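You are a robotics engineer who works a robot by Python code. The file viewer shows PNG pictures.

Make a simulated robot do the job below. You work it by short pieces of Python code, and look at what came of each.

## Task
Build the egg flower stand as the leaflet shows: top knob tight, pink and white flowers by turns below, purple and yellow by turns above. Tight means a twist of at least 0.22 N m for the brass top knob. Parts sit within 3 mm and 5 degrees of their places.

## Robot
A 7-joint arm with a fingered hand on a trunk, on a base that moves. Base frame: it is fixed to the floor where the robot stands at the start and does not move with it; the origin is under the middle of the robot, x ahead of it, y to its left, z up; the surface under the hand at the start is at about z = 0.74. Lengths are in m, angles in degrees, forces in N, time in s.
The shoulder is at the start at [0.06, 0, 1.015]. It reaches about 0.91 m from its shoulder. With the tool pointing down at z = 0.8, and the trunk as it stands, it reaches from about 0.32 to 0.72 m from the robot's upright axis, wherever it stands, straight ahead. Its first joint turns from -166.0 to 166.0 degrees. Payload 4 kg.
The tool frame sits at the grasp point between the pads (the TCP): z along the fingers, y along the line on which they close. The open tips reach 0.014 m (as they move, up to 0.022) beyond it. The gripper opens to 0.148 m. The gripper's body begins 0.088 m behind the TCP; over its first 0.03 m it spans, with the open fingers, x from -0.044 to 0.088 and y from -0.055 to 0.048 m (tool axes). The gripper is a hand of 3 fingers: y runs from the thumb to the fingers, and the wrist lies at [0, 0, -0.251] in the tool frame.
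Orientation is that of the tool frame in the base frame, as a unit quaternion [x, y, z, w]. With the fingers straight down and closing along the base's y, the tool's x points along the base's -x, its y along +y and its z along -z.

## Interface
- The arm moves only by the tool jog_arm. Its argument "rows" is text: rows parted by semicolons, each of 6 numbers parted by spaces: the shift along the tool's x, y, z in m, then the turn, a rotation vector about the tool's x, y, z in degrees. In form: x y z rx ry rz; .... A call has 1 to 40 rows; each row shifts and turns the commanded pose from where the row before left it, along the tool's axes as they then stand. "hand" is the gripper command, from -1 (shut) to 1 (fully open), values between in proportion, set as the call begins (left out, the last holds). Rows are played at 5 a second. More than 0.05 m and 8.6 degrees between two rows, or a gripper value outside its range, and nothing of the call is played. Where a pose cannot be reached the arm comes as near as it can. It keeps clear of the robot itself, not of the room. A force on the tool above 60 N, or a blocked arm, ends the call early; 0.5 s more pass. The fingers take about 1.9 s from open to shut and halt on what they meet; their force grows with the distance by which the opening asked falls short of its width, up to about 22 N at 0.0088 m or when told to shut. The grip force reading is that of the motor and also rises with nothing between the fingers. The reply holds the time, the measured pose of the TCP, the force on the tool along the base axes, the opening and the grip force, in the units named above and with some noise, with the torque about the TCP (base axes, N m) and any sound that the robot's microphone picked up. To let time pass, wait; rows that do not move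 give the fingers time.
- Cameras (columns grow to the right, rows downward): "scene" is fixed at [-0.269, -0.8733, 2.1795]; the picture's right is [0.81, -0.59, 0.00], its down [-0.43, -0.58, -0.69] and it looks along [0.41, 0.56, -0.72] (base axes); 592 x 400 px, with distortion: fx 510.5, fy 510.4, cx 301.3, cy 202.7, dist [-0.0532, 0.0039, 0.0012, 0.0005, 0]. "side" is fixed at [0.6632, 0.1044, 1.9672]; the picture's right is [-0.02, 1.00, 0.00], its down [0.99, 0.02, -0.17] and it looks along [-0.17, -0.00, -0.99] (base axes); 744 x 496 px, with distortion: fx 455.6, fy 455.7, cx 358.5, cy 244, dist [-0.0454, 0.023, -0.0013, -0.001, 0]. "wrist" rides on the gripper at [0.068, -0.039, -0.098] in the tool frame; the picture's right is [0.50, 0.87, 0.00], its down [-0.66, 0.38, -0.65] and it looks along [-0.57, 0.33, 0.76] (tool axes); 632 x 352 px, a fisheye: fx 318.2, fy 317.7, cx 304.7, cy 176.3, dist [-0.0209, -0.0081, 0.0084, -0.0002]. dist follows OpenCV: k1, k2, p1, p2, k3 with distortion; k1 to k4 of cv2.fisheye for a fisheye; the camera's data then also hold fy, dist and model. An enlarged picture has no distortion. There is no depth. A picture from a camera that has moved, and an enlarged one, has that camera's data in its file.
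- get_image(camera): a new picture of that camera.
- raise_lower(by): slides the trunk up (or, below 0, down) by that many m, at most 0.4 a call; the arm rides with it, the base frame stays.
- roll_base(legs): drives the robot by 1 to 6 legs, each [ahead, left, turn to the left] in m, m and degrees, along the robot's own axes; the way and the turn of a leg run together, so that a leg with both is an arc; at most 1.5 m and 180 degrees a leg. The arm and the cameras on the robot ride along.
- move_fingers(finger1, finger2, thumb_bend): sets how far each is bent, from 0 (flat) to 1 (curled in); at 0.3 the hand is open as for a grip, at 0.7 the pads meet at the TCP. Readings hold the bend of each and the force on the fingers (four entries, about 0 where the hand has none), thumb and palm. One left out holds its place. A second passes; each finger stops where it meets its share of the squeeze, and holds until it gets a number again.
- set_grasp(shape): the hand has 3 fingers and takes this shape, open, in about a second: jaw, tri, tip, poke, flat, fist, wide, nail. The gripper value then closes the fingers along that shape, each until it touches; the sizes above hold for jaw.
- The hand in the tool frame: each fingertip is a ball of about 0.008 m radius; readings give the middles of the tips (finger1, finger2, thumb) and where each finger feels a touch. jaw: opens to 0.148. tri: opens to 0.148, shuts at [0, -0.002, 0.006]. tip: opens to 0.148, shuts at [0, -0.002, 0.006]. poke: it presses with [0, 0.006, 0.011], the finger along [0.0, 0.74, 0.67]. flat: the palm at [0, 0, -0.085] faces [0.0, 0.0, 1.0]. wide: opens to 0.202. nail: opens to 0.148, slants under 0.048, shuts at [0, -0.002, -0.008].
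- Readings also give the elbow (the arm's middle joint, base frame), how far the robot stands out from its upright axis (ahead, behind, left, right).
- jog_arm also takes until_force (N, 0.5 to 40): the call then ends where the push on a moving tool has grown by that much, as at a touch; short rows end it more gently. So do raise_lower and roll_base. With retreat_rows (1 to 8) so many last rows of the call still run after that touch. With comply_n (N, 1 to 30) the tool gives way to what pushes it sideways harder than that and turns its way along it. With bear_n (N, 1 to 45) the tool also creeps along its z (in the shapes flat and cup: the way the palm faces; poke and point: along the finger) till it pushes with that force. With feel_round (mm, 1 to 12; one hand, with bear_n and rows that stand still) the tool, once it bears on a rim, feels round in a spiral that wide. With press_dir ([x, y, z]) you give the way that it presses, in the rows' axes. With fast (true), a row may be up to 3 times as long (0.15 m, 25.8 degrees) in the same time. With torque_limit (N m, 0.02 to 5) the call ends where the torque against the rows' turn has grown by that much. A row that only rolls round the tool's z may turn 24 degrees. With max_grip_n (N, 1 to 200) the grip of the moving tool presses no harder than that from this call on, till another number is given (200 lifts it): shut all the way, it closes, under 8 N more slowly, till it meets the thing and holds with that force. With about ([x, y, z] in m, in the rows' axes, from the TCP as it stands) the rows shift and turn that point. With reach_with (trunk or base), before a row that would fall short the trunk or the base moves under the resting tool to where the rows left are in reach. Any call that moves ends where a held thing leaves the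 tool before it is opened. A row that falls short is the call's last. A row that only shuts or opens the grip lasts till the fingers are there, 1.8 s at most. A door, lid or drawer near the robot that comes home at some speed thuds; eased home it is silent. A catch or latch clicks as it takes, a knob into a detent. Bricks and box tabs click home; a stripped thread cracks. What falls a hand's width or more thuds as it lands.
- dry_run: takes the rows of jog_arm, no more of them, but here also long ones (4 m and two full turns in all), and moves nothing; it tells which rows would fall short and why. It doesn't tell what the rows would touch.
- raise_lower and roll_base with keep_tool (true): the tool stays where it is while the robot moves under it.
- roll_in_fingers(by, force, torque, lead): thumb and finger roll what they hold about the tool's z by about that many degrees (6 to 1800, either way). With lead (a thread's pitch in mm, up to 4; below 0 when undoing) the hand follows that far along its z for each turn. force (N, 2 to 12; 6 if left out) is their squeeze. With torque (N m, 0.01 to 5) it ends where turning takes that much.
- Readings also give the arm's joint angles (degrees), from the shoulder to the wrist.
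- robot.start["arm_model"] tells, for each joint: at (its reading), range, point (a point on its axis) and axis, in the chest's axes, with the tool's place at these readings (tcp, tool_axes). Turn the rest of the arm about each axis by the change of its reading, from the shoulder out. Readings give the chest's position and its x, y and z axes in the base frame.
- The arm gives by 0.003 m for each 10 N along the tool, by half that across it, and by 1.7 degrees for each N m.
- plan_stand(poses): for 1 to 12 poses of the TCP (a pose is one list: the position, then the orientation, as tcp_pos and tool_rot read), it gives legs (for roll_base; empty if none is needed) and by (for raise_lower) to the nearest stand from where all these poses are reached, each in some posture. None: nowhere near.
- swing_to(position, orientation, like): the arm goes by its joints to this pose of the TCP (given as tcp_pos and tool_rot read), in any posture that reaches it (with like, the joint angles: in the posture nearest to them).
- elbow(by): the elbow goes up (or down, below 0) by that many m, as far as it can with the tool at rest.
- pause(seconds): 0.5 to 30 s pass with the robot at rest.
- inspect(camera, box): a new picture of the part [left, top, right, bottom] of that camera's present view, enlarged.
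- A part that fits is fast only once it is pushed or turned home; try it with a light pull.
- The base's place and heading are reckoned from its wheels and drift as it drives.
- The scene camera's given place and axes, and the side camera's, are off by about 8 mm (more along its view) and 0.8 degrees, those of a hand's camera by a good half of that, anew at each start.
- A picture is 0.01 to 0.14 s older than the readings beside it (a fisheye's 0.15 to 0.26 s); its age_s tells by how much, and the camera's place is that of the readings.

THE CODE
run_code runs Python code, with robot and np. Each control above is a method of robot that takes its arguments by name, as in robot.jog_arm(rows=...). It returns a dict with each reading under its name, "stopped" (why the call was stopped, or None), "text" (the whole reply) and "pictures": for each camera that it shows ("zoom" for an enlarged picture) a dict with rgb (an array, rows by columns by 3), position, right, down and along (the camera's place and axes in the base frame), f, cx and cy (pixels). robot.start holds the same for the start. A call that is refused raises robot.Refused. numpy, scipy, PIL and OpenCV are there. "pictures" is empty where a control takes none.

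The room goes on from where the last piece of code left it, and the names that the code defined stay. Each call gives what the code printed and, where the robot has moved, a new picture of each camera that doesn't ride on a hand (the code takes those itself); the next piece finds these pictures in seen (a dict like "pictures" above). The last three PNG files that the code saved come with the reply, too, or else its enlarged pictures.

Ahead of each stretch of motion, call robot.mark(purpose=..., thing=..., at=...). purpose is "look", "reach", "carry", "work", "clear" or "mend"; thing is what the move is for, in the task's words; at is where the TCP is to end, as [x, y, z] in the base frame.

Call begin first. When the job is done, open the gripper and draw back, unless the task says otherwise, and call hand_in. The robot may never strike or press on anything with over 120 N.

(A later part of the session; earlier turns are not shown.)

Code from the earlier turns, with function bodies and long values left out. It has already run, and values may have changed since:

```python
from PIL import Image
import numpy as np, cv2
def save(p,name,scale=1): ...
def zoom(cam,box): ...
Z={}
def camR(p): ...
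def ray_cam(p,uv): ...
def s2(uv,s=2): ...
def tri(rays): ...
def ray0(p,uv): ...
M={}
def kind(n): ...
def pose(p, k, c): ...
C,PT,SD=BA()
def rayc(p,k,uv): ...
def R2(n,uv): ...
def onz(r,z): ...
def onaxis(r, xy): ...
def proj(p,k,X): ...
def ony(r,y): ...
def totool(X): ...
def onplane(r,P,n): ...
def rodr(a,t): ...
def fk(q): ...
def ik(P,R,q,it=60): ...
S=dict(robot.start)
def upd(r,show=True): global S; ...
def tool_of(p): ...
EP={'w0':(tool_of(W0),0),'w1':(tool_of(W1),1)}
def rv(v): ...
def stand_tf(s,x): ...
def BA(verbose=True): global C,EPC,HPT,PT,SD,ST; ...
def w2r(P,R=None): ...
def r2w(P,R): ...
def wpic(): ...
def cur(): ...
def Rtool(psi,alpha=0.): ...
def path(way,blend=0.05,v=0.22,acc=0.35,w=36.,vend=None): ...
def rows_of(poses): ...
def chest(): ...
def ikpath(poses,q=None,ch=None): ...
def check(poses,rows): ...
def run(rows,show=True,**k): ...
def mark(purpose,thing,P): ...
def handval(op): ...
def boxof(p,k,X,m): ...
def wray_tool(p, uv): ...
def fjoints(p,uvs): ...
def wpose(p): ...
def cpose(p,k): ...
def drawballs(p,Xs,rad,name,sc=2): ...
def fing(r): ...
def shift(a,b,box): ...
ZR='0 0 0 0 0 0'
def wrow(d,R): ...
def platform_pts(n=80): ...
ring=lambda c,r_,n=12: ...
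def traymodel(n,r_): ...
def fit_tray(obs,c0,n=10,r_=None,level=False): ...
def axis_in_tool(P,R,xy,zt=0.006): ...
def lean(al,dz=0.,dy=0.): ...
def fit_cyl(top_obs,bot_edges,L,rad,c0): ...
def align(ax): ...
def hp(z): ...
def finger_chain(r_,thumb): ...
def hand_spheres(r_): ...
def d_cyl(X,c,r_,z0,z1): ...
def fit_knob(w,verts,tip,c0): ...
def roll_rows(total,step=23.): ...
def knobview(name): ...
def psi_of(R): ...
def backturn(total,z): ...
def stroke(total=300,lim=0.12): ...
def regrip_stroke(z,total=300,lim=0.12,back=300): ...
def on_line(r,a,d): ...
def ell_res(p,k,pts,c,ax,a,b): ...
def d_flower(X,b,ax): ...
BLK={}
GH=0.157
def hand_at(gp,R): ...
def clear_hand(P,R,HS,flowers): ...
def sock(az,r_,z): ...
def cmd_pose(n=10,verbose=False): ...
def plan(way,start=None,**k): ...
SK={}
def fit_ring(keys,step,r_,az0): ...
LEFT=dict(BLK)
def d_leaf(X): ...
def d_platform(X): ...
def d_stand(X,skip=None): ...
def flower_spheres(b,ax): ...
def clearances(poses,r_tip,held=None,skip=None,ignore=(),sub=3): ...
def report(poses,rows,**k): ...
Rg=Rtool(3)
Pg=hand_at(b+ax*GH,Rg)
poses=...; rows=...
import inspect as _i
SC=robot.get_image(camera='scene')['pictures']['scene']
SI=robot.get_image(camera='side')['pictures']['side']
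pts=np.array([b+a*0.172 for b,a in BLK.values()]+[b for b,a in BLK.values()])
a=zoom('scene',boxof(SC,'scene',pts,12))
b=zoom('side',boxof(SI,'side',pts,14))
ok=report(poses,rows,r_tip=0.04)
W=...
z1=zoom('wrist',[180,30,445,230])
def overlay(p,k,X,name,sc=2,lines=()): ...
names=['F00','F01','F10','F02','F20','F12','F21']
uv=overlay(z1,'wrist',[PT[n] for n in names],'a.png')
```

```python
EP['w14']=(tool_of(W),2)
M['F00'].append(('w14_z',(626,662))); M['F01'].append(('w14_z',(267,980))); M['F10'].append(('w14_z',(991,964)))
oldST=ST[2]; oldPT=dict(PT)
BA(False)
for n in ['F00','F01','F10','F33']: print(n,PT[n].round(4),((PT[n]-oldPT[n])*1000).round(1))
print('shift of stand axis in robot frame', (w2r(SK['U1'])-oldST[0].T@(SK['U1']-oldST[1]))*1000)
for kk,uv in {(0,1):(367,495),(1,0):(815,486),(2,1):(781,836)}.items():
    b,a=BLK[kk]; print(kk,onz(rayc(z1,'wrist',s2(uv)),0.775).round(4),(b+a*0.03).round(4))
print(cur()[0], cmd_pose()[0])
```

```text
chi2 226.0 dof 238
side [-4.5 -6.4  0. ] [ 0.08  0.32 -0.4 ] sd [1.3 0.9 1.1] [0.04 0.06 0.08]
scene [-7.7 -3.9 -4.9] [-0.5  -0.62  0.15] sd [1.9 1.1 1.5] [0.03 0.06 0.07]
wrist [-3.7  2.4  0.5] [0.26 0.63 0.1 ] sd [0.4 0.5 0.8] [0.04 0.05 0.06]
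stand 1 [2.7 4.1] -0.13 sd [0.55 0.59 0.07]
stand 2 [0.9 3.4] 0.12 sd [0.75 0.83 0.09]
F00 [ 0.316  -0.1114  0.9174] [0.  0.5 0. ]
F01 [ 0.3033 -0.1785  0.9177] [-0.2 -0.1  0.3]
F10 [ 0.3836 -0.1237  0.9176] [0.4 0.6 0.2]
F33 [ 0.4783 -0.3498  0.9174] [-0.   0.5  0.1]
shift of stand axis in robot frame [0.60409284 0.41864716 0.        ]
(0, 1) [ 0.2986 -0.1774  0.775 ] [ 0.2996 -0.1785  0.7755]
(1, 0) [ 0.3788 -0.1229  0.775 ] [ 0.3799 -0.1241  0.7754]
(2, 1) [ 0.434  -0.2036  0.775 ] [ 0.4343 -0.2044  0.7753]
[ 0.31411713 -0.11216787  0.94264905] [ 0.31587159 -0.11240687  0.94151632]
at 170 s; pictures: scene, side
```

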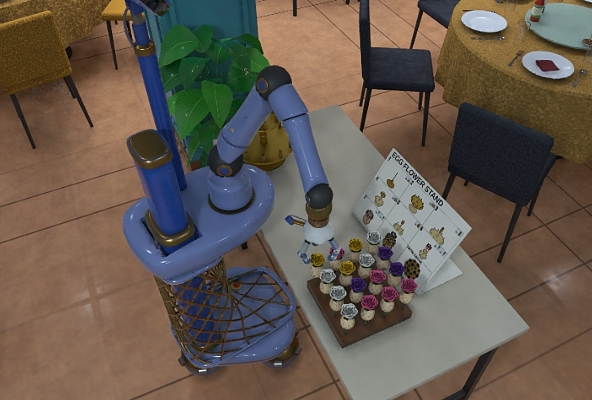

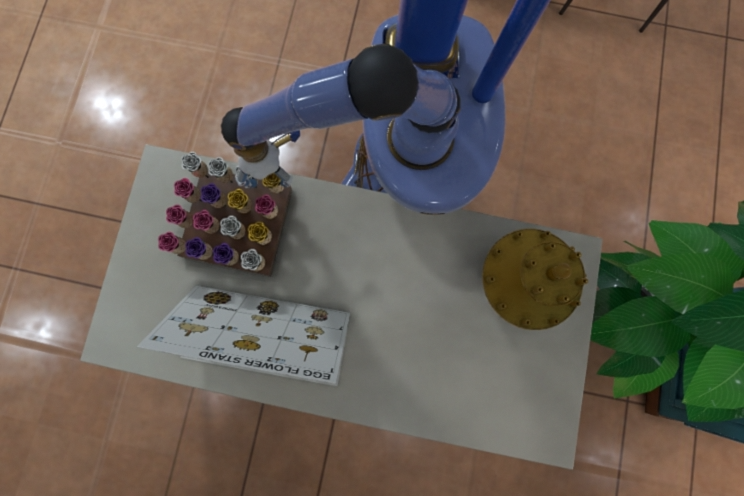

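```python
def refresh_blk():
    for kk in list(BLK):
        b,a=BLK[kk]; b=b+np.array([-0.0006,0.0009,0]); t=PT['F%d%d'%kk]; a=(t-b)/np.linalg.norm(t-b); BLK[kk]=(b,a)
        if kk in LEFT: LEFT[kk]=(b,a)
refresh_blk()
k=(0,0); b,a=BLK[k]; print(b,a)
Pg=hand_at(b+a*GH,Rg)+np.array([0,0,-0.0005]); print(Pg)
poses,rows=plan([(Pg,Rg)],v=0.08,acc=0.2)
if report(poses,rows,r_tip=0.04):
    mark('reach','yellow flower',Pg)
    r=run(rows+[ZR])
    r=run([ZR]*6,hand=-1,max_grip_n=8); fing(r); print(r['text'])
    W=wpic(); save(W,'w.png',2); print(cur())
```

```text
[ 0.31119914 -0.11007823  0.74543673] [ 0.02782795 -0.00786845  0.99958176]
[ 0.31556813 -0.11131357  0.90787106]
{(0, 0): (6.9, 4, 'hand'), (1, 1): (12.6, 5, 'hand'), (0, 1): (14.1, 5, 'hand'), (1, 0): (16.7, 5, 'hand')}
5 rows; every row is in reach
t 171.1 stop None tcp [0.314, -0.1151, 0.9082] [0.69, 0.724, 0.0, 0.001] F [-0.3, -0.6, -0.2] T [0.05, 0.01, 0.01] open 0.065 grip 0.1 q [38.3, 29.2, -42.8, 124.5, 32.5, 37.9, -107.0]
t 173.3 stop None tcp [0.314, -0.1151, 0.9078] [0.69, 0.724, 0.0, 0.001] F [0.2, -1.7, 0.4] T [0.01, 0.01, 0.04] open 0.0435 grip 7.7 q [38.4, 29.2, -42.7, 124.5, 32.6, 37.9, -107.1]
bend [0.6, 0.59, 0.58] forces [5.7, 5.9, 0.0, 0.1, 5.9, 0.0] tips [[0.0243, 0.0128, 0.0047], [-0.0242, 0.014, 0.0048], [-0.0001, -0.0293, 0.005]] {'touch': [[0.0187, 0.0101, 0.0043], [-0.0195, 0.0092, 0.0036], [-0.0009, -0.0237, 0.0047]]}
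time: 173.3
tcp_pos: [0.314, -0.1151, 0.9078]
tool_rot: [0.69, 0.724, 0.0, 0.001]
ft_force: [0.2, -1.7, 0.4]
mean force: [-0.07, 0.24, -0.16]
wrist_torque: [0.01, 0.01, 0.04]
opening: 0.0435
finger_force: 7.7
shape: jaw
bend: [0.6, 0.59, 0.58]
finger forces: [5.7, 5.9, 0.0, 0.1, 5.9, 0.0]
fingertips: [[0.0243, 0.0128, 0.0047], [-0.0242, 0.014, 0.0048], [-0.0001, -0.0293, 0.005]]
touch: [[0.0187, 0.0101, 0.0043], [-0.0195, 0.0092, 0.0036], [-0.0009, -0.0237, 0.0047]]
joint angles: [38.4, 29.2, -42.7, 124.5, 32.6, 37.9, -107.1]
elbow: [0.3522, 0.1035, 1.3939]
joints allow a turn about the tool's z of: [310.0, -150.0]
trunk travel left (down, up): [-0.549, 0.041]
robot x, y, heading: [0.1597, 0.2444, -0.2]
stands out: [0.261, 0.317, 0.329, 0.419]
chest position: [0.1589, 0.2433, 1.1142]
chest axes: [[1.0, -0.0049, 0.0], [0.0049, 1.0, 0.0001], [0.0, -0.0001, 1.0]]
(array([ 0.31479552, -0.11276037,  0.90760258]), array([[-4.94569589e-02,  9.98776252e-01, -2.04747519e-05],
       [ 9.98776251e-01,  4.94569578e-02, -5.23311115e-05],
       [-5.12544524e-05, -2.30378336e-05, -9.99999998e-01]]))
at 173 s; pictures: scene, side, w.png
```

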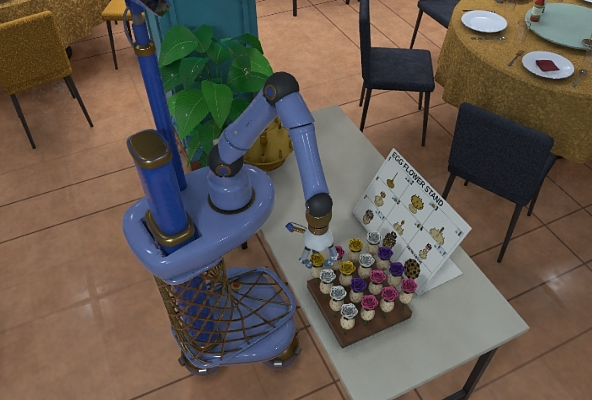

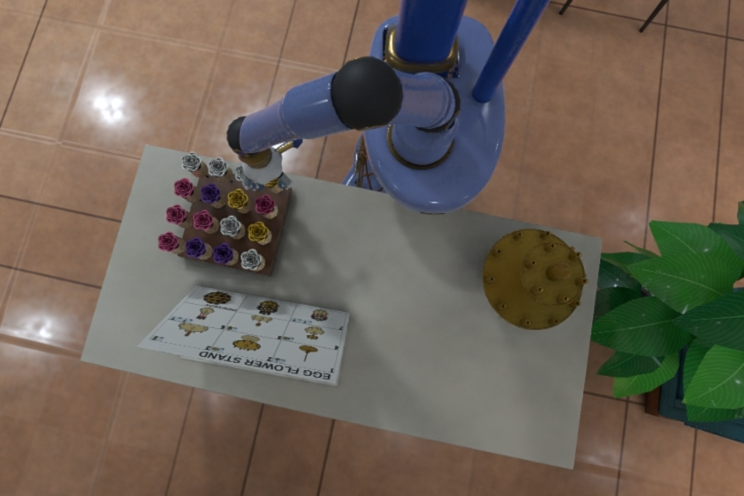

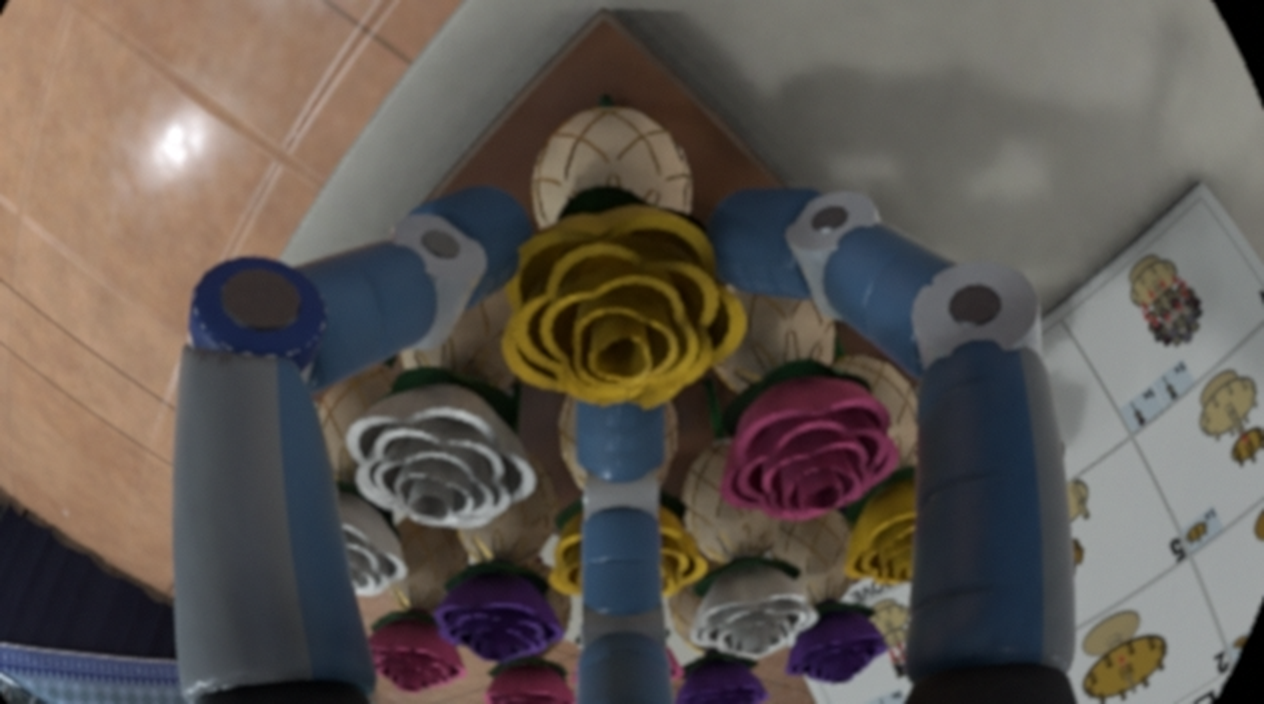

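```python
z2=zoom('wrist',[275,25,335,85]); save(z2,'a.png',1)
P,R=cur(); b,a=BLK[(0,0)]
hole=b+a*0.0296; print('hole in tool',R.T@(hole-P))
uv=overlay(z2,'wrist',[hole],'b.png'); print(uv)
T=np.array(S['touch']); tips=np.array(S['fingertips'])
def circ3(A):
    A=np.asarray(A)[:,:2]; x=np.linalg.lstsq(np.c_[2*A,np.ones(len(A))],(A**2).sum(1),rcond=None)[0]; return x[:2],np.sqrt(x[2]+x[:2]@x[:2])
print(circ3(T),circ3(tips))
```

```text
hole in tool [ 0.00259016 -0.00264509  0.13257816]
[[627.48304208 542.79187835]]
(array([-0.00013588, -0.00156026]), np.float64(0.02215292555297926)) (array([-0.00030774, -0.00105881]), np.float64(0.028241950531432566))
at 173 s; pictures: a.png, b.png
```

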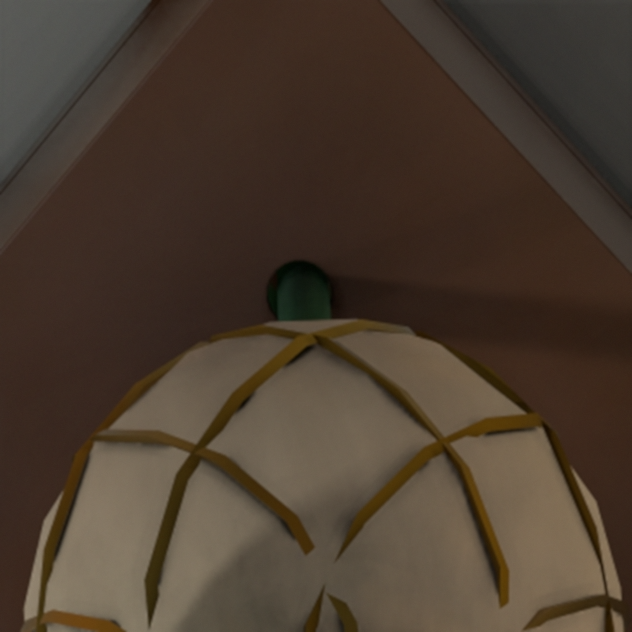

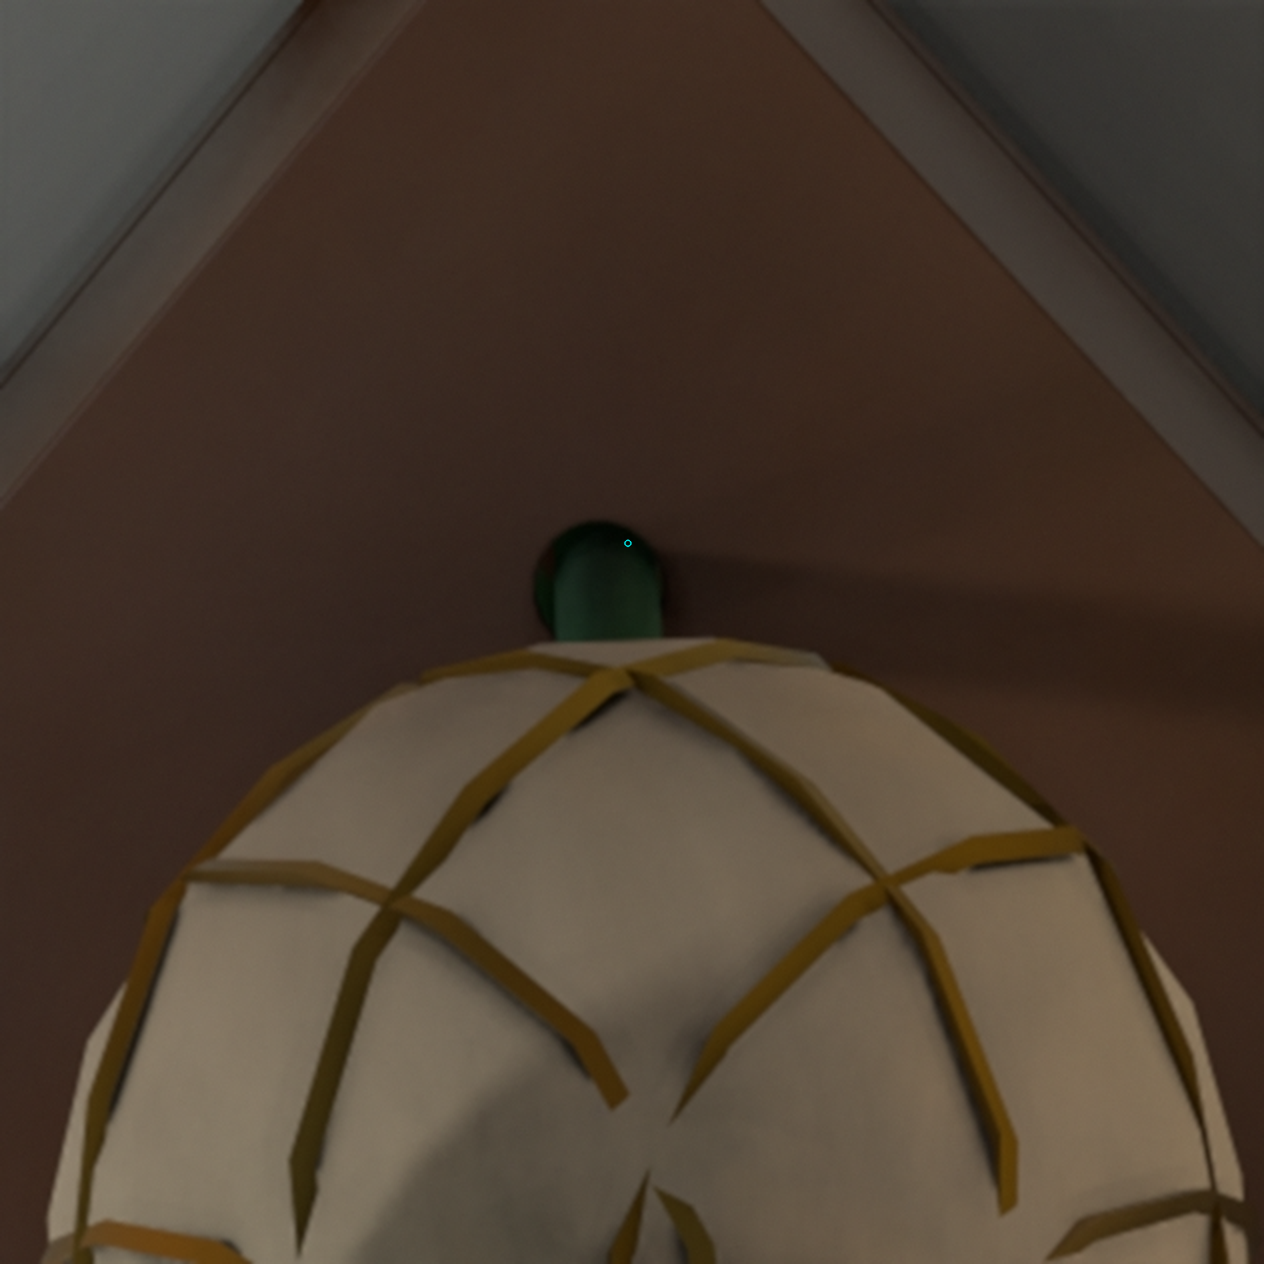

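```python
FLZ=0.7455  # stem end height in the block
def held_from_hole(Xhole):
    """stem end and axis (pointing up the flower) in the tool frame, from the stem's place at the block's top and the touches"""
    P,R=cur(); c,_=circ3(S['fingertips']); g=np.r_[c,0.005]; h=R.T@(Xhole-P); a=(g-h)/np.linalg.norm(g-h)
    return h-a*(0.775-FLZ),a
def place_pose(held,Rn,target):
    """pose with the flower upright and its stem end at target"""
    e,a=held; R=align(Rn@a)@Rn; return target-R@e,R
Xh=onz(rayc(z2,'wrist',s2((608,580))),0.775); held=held_from_hole(Xh); print(Xh,held)
LEFT.pop((0,0),None)
sk='U1'; Ph,Rh=place_pose(held,Rtool(-49),SK[sk]+[0,0,0.014]); print(Ph,psi_of(Rh))
P0,R0=cmd_pose(); up=R0@held[1]
way=[(P0+up*0.075,R0),(np.array([0.40,0.02,1.12]),Rtool(-8)),(np.array([0.53,0.35,1.20]),Rtool(-35)),(Ph+[0,0,0.05],Rh),(Ph,Rh)]
poses,rows=plan(way,start=(P0,R0),blend=[0.035,0.08,0.12,0.04],v=0.22)
ok=report(poses,rows,r_tip=0.028,held=held,skip=sk)
print(np.round([p[0] for p in poses],3)[:8])
q,e=ikpath(poses); print(q[::4].round(0),e)
```

```text
[ 0.31218328 -0.11224946  0.775     ] (array([ 0.00086682, -0.00293253,  0.16209969]), array([-0.00747579,  0.01192575, -0.99990094]))
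[0.55773239 0.60751056 1.14800021] -48.997445606224126
{(0, 1): (15.8, 1, 'hand'), 'stand': (16.1, 22, 'held'), (1, 0): (18.5, 1, 'hand'), (1, 1): (21.2, 1, 'hand')}
26 rows; every row is in reach
[[ 0.316 -0.112  0.908]
 [ 0.316 -0.112  0.916]
 [ 0.316 -0.112  0.938]
 [ 0.318 -0.11   0.971]
 [ 0.329 -0.092  1.003]
 [ 0.346 -0.065  1.032]
 [ 0.363 -0.038  1.06 ]
 [ 0.38  -0.01   1.086]]
[[ 55.  25. -22. 124.  16.  34. -93.]
 [ 65.   9.  -7. 122.   1.  49. -75.]
 [ 55. -11.   3. 123.   1.  67. -44.]
 [ 28. -19.   8. 122.   3.  77.  -1.]
 [ -6.  -9.   8. 108.   1.  82.  47.]
 [-34.   8.   5.  87.  -1.  85.  81.]
 [-47.  24.   0.  70.  -1.  86.  96.]] 5.1330100909311816e-05
at 173 s; pictures: scene, side
```

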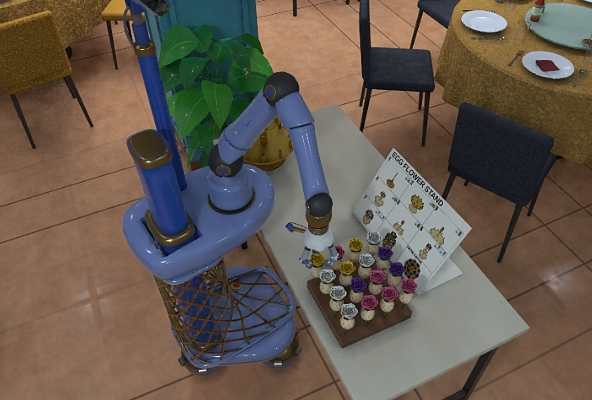

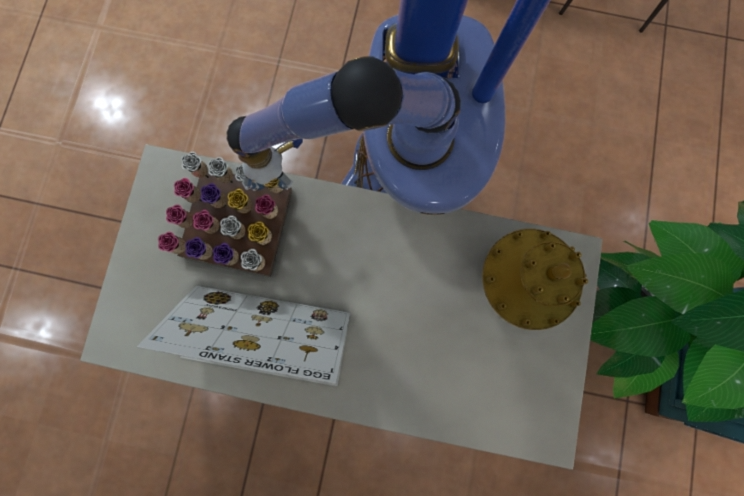

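```python
src=_i.getsource(path).replace("vend=None):","vend=None,slow0=None,slow1=None):").replace("vm[0]=0.01;vm[-1]=0.005","""vm[0]=0.01;vm[-1]=0.005
    if slow0: vm[s<slow0[0]]=np.minimum(vm[s<slow0[0]],slow0[1])
    if slow1: vm[s>s[-1]-slow1[0]]=np.minimum(vm[s>s[-1]-slow1[0]],slow1[1])""")
exec(src)
way=[(P0+up*0.085,R0),(np.array([0.41,0.02,1.12]),Rtool(-8)),(np.array([0.58,0.38,1.205]),Rtool(-35)),(Ph+[0,0,0.06],Rh),(Ph,Rh)]
poses,rows=plan(way,start=(P0,R0),blend=[0.04,0.08,0.12,0.045],v=0.24,slow0=(0.028,0.06))
ok=report(poses,rows,r_tip=0.028,held=held,skip=sk)
print(np.round([p[0] for p in poses],3)[:7])
if ok:
    mark('carry','yellow flower',Ph)
    r=run(rows+[ZR]*2); fing(r); print([l for l in r['text'].split('\n') if 'sound' in l or 'mean' in l])
    W=wpic(); save(W,'w.png',2); print(cur()[0],Ph)
    z3=zoom('wrist',[270,20,340,90]); save(z3,'a.png',2)
```

```text
{(0, 1): (15.8, 1, 'hand'), (1, 0): (18.5, 1, 'hand'), (1, 1): (21.2, 1, 'hand'), 'stand': (25.7, 22, 'held')}
26 rows; every row is in reach
[[ 0.316 -0.112  0.908]
 [ 0.316 -0.112  0.916]
 [ 0.316 -0.112  0.928]
 [ 0.316 -0.112  0.941]
 [ 0.317 -0.112  0.965]
 [ 0.325 -0.101  0.999]
 [ 0.343 -0.075  1.029]]
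t 179.0 stop None tcp [0.557, 0.6046, 1.1484] [0.937, 0.348, -0.003, 0.007] F [-0.7, 0.0, -1.1] T [-0.02, -0.03, -0.04] open 0.0428 grip 8.0 q [-37.7, 25.1, 14.9, 72.8, -6.8, 83.6, 101.1]
bend [0.6, 0.6, 0.58] forces [5.1, 6.0, 0.1, 0.0, 5.8, 0.1] tips [[0.0237, 0.0127, 0.0053], [-0.0237, 0.0127, 0.0053], [-0.0001, -0.0293, 0.005]] {'touch': [[0.0191, 0.0105, 0.0041], [-0.0196, 0.0103, 0.0042], [-0.0021, -0.0238, 0.004]]}
['mean force: [-0.01, 0.26, -0.92]']
[0.55699889 0.61026133 1.14897743] [0.55773239 0.60751056 1.14800021]
at 179 s; pictures: scene, side, w.png, a.png
```

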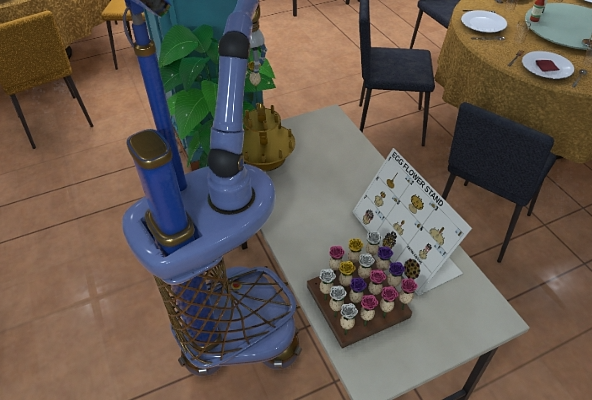

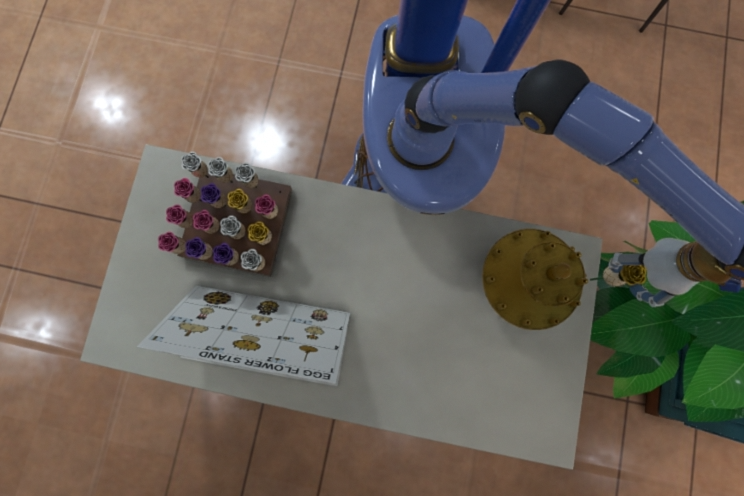

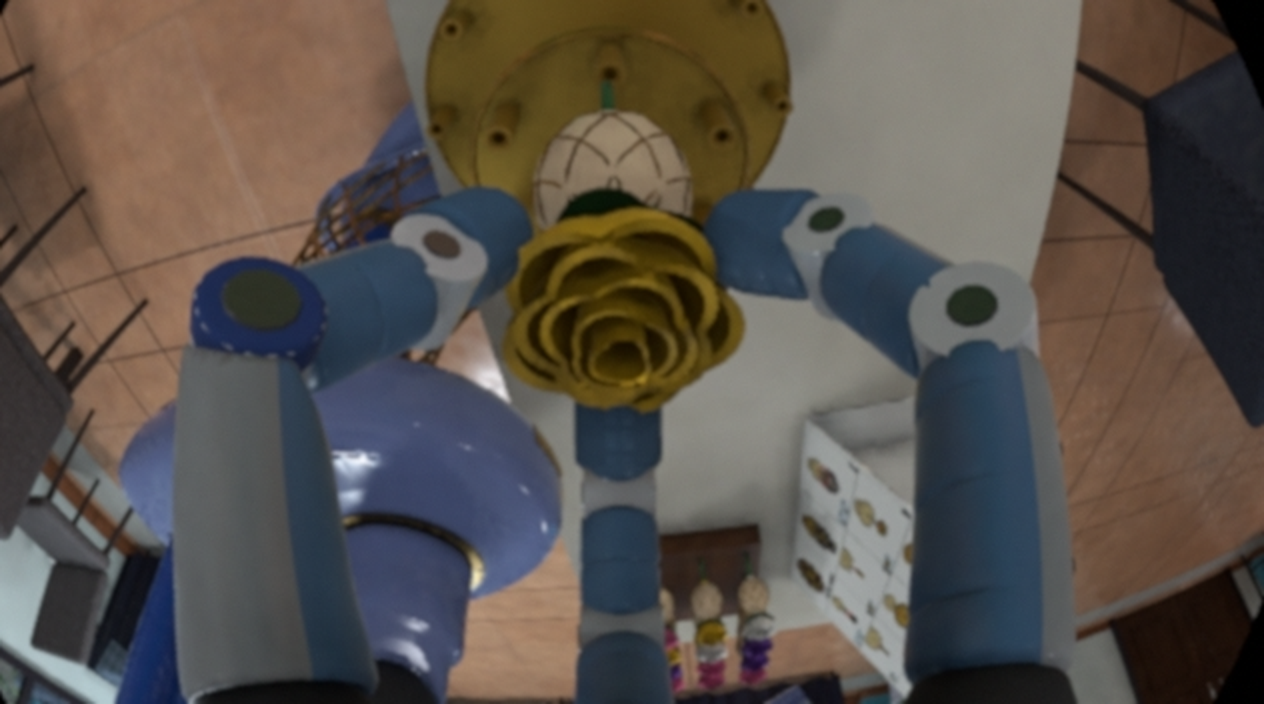

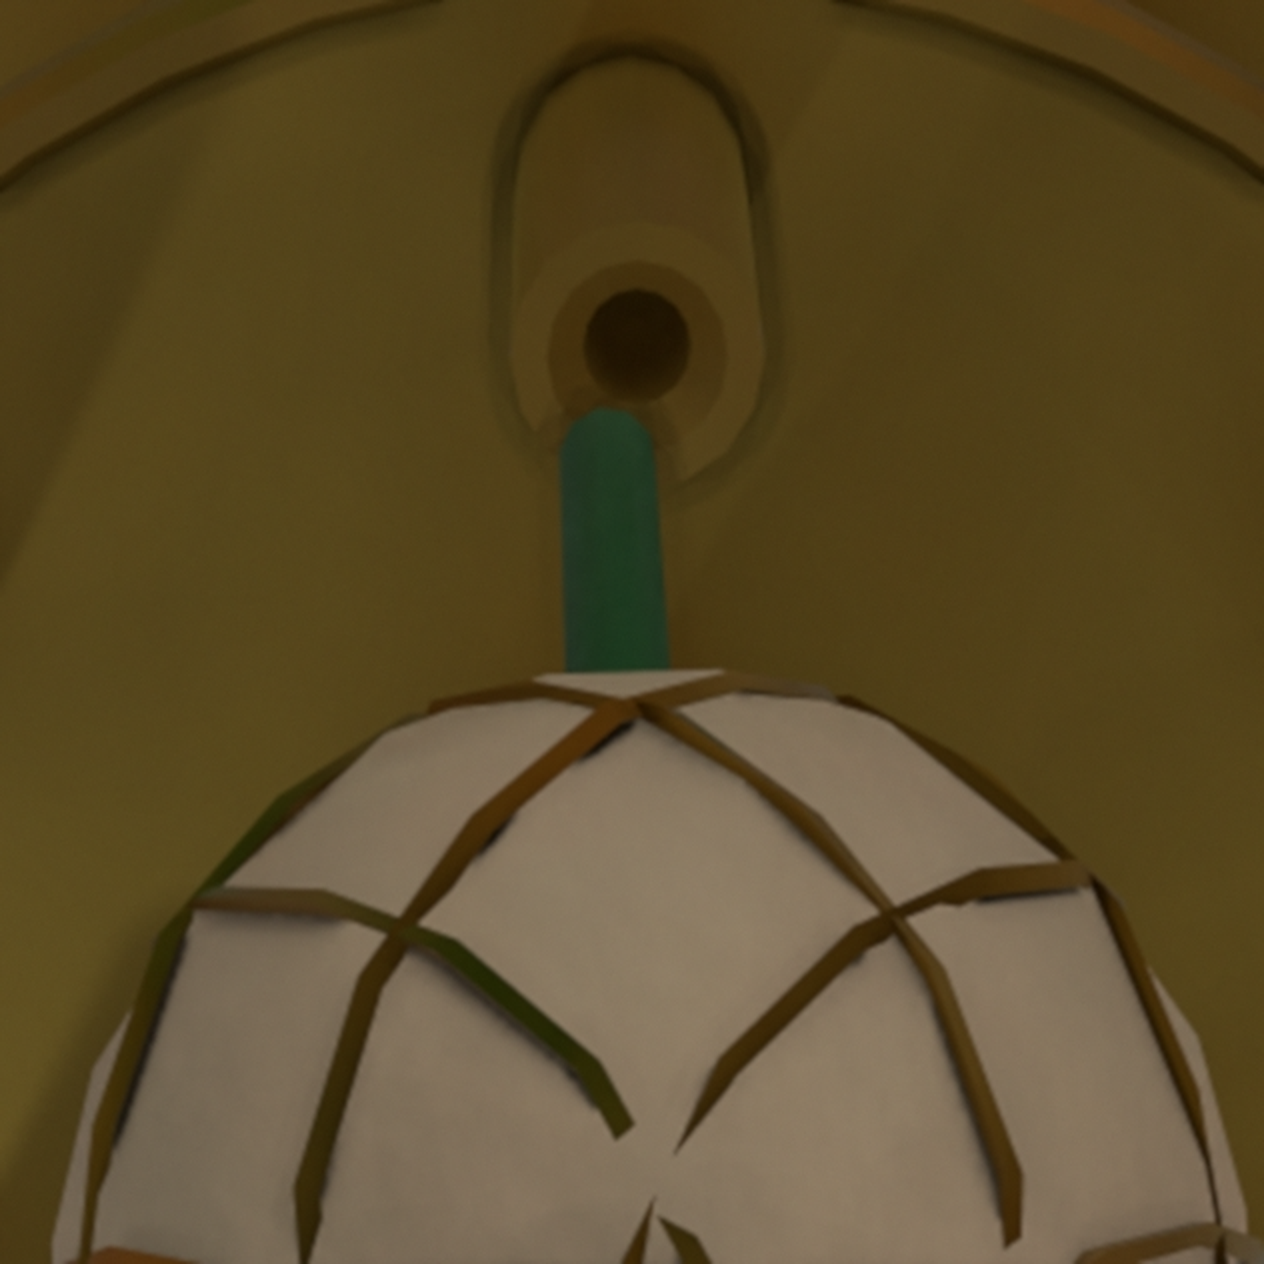

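```python
X=np.array([SK['U1']+[0,0,-0.03],SK['U1']+[0,0,0.07]])
za=zoom('side',boxof(SI,'side',X,12)); zb=zoom('scene',boxof(SC,'scene',X,14))
P,R=cur(); tip=P+R@held[0]
print(tip, overlay(za,'side',[tip,SK['U1']],'a.png'), overlay(zb,'scene',[tip,SK['U1']],'b.png'), overlay(z3,'wrist',[tip,SK['U1']],'c.png'))
```

```text
[0.55547866 0.61079937 0.98685692] [[726.90176709 491.58866769]
 [586.3812485  527.52427843]] [[583.74409759 416.48151256]
 [598.77493283 470.34506019]] [[600.63391602 393.73134526]
 [637.72393075 349.62095312]]
at 179 s; pictures: a.png, b.png, c.png
```

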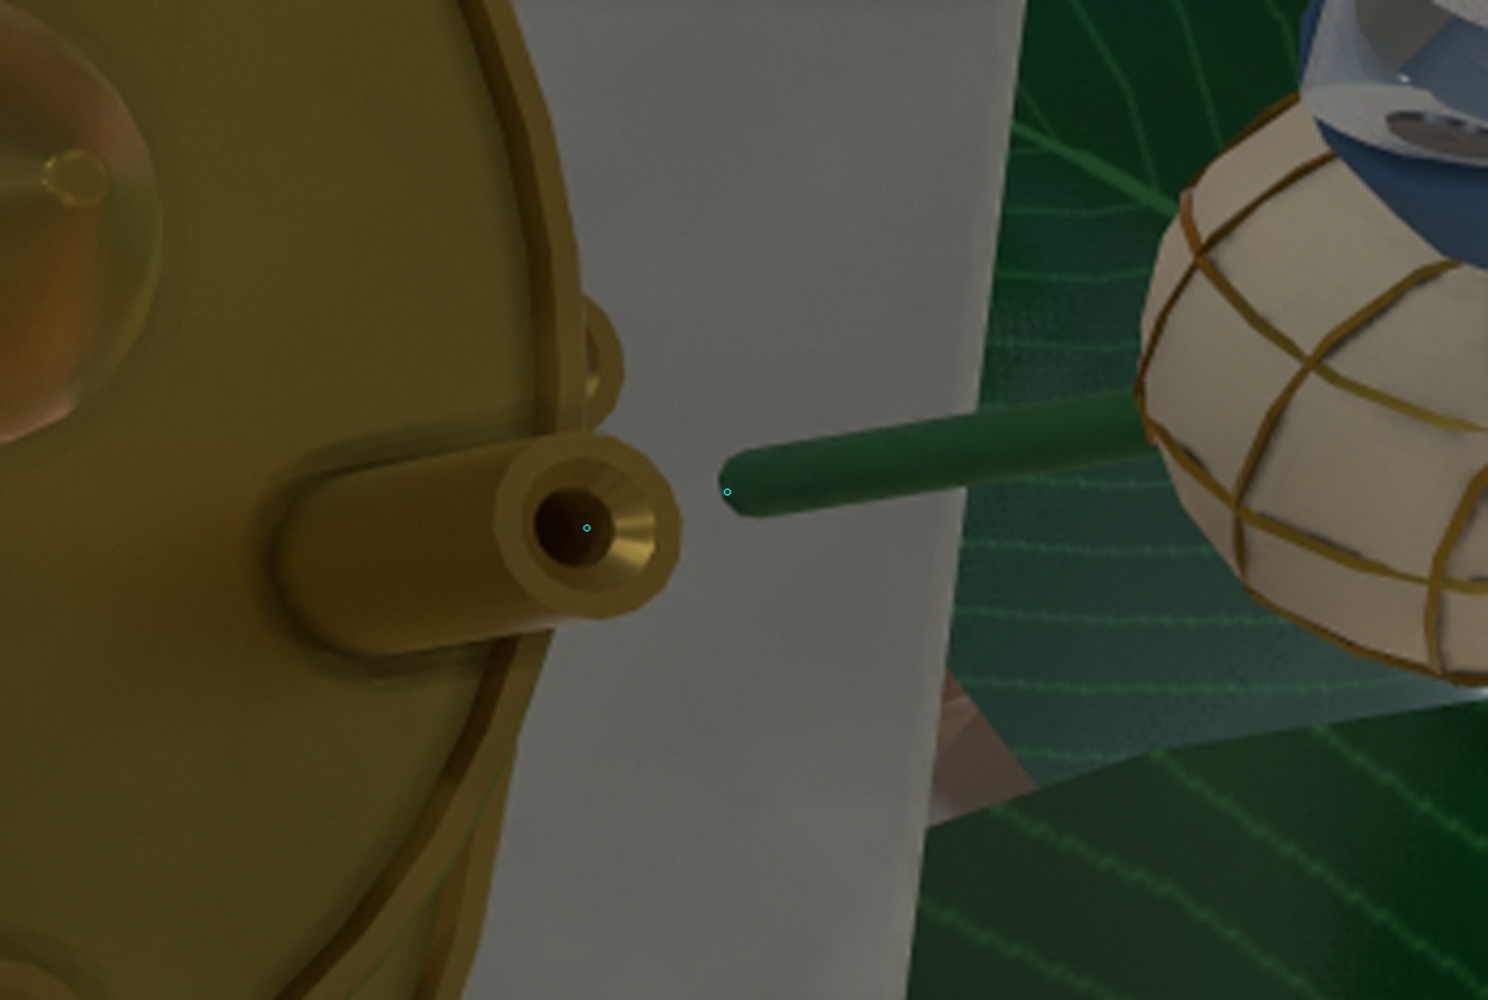

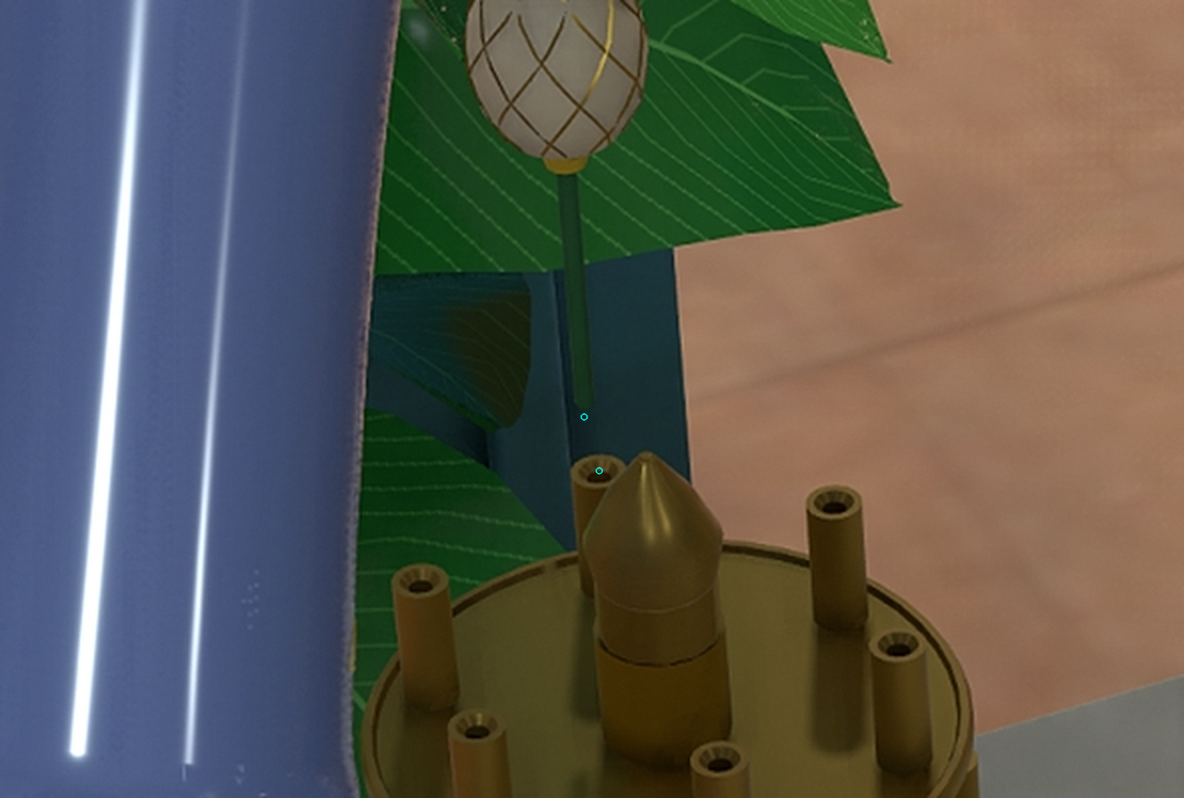

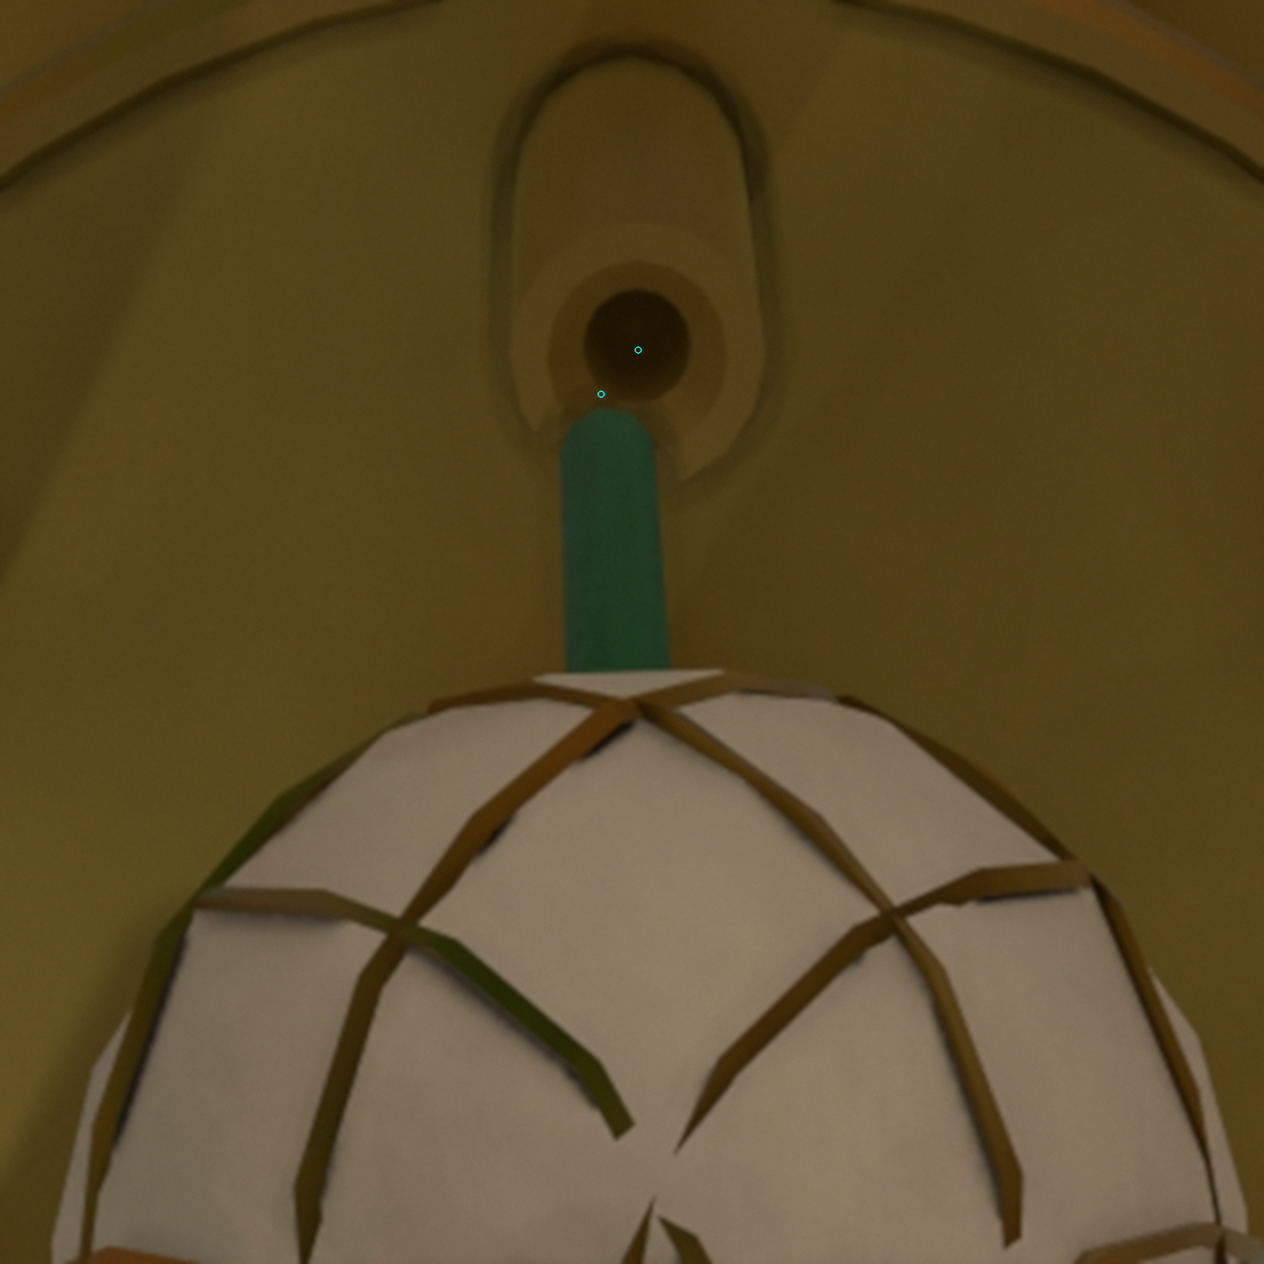

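```python
rays=[rayc(za,'side',s2((753,483))),rayc(zb,'scene',s2((583,399))),rayc(z3,'wrist',s2((607,454)))]
Xt,e=tri(rays); print(Xt,np.array(e)*1000, 'tool',R.T@(Xt-P))
print('side+wrist',tri([rays[0],rays[2]]), 'scene+wrist',tri(rays[1:]))
Xs,e=tri([rayc(za,'side',s2((588,525))),rayc(zb,'scene',s2((598,470))),rayc(z3,'wrist',s2((637,353)))]); print(Xs,np.array(e)*1000,SK['U1'])
print('cmd',cmd_pose()[0],'meas',P)
```

```text
[0.55530349 0.6096827  0.99274593] [0.12006466 0.19909233 0.10478629] tool [-5.70177569e-05 -2.14758891e-03  1.56227001e-01]
side+wrist (array([0.5553995 , 0.60961855, 0.99283538]), [np.float64(3.335469985446964e-05), np.float64(3.3354699835776155e-05)]) scene+wrist (array([0.55523363, 0.60967024, 0.99278463]), [np.float64(0.00014455669077191184), np.float64(0.00014455669069535088)])
[0.55666387 0.60800446 0.97211029] [0.04183928 0.07429532 0.09378765] [0.55681641 0.60803816 0.97187513]
cmd [0.55672067 0.60723285 1.14915455] meas [0.55699889 0.61026133 1.14897743]
at 179 s; pictures: scene, side
```

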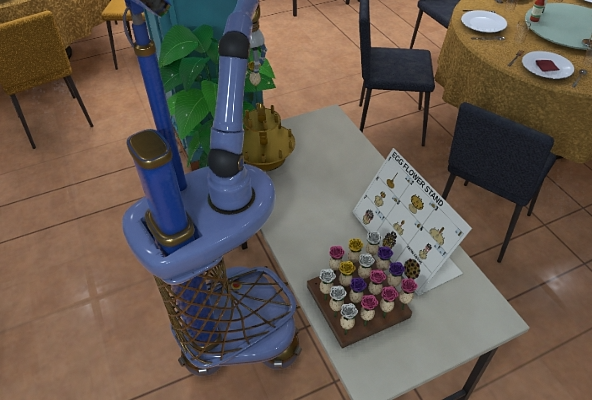

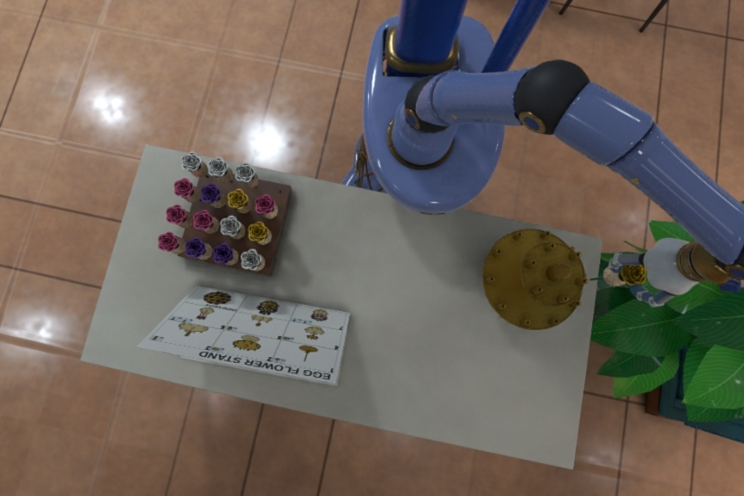

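```python
Pc,Rc=cmd_pose(); d=Xs-Xt; d[2]=-0.014
mark('carry','yellow flower',P+np.r_[d[:2],-0.052])
r=run([wrow(np.r_[d[:2]*0.7,-0.006],Rc),wrow(np.r_[d[:2]*0.3,-0.008],Rc),ZR,ZR])
P1,R1=cur(); print((P1-P)*1000,d*1000)
z3=zoom('wrist',[285,22,325,62]); tip=P1+R1@(R.T@(Xt-P)); print(tip-Xs, overlay(z3,'wrist',[tip,Xs],'a.png'))
```

```text
t 180.1 stop None tcp [0.5583, 0.6029, 1.1333] [0.937, 0.348, -0.002, 0.006] F [0.5, -0.3, -0.1] T [-0.02, 0.0, -0.03] open 0.0428 grip 8.1 q [-37.3, 25.0, 14.7, 75.6, -6.7, 80.8, 100.7]
[  1.94282295  -3.04077918 -13.70657059] [  1.36037976  -1.67823359 -14.        ]
[ 0.00094222 -0.00126504  0.00692524] [[606.42160404 661.18807312]
 [580.14552421 600.78431541]]
at 180 s; pictures: scene, side, a.png
```

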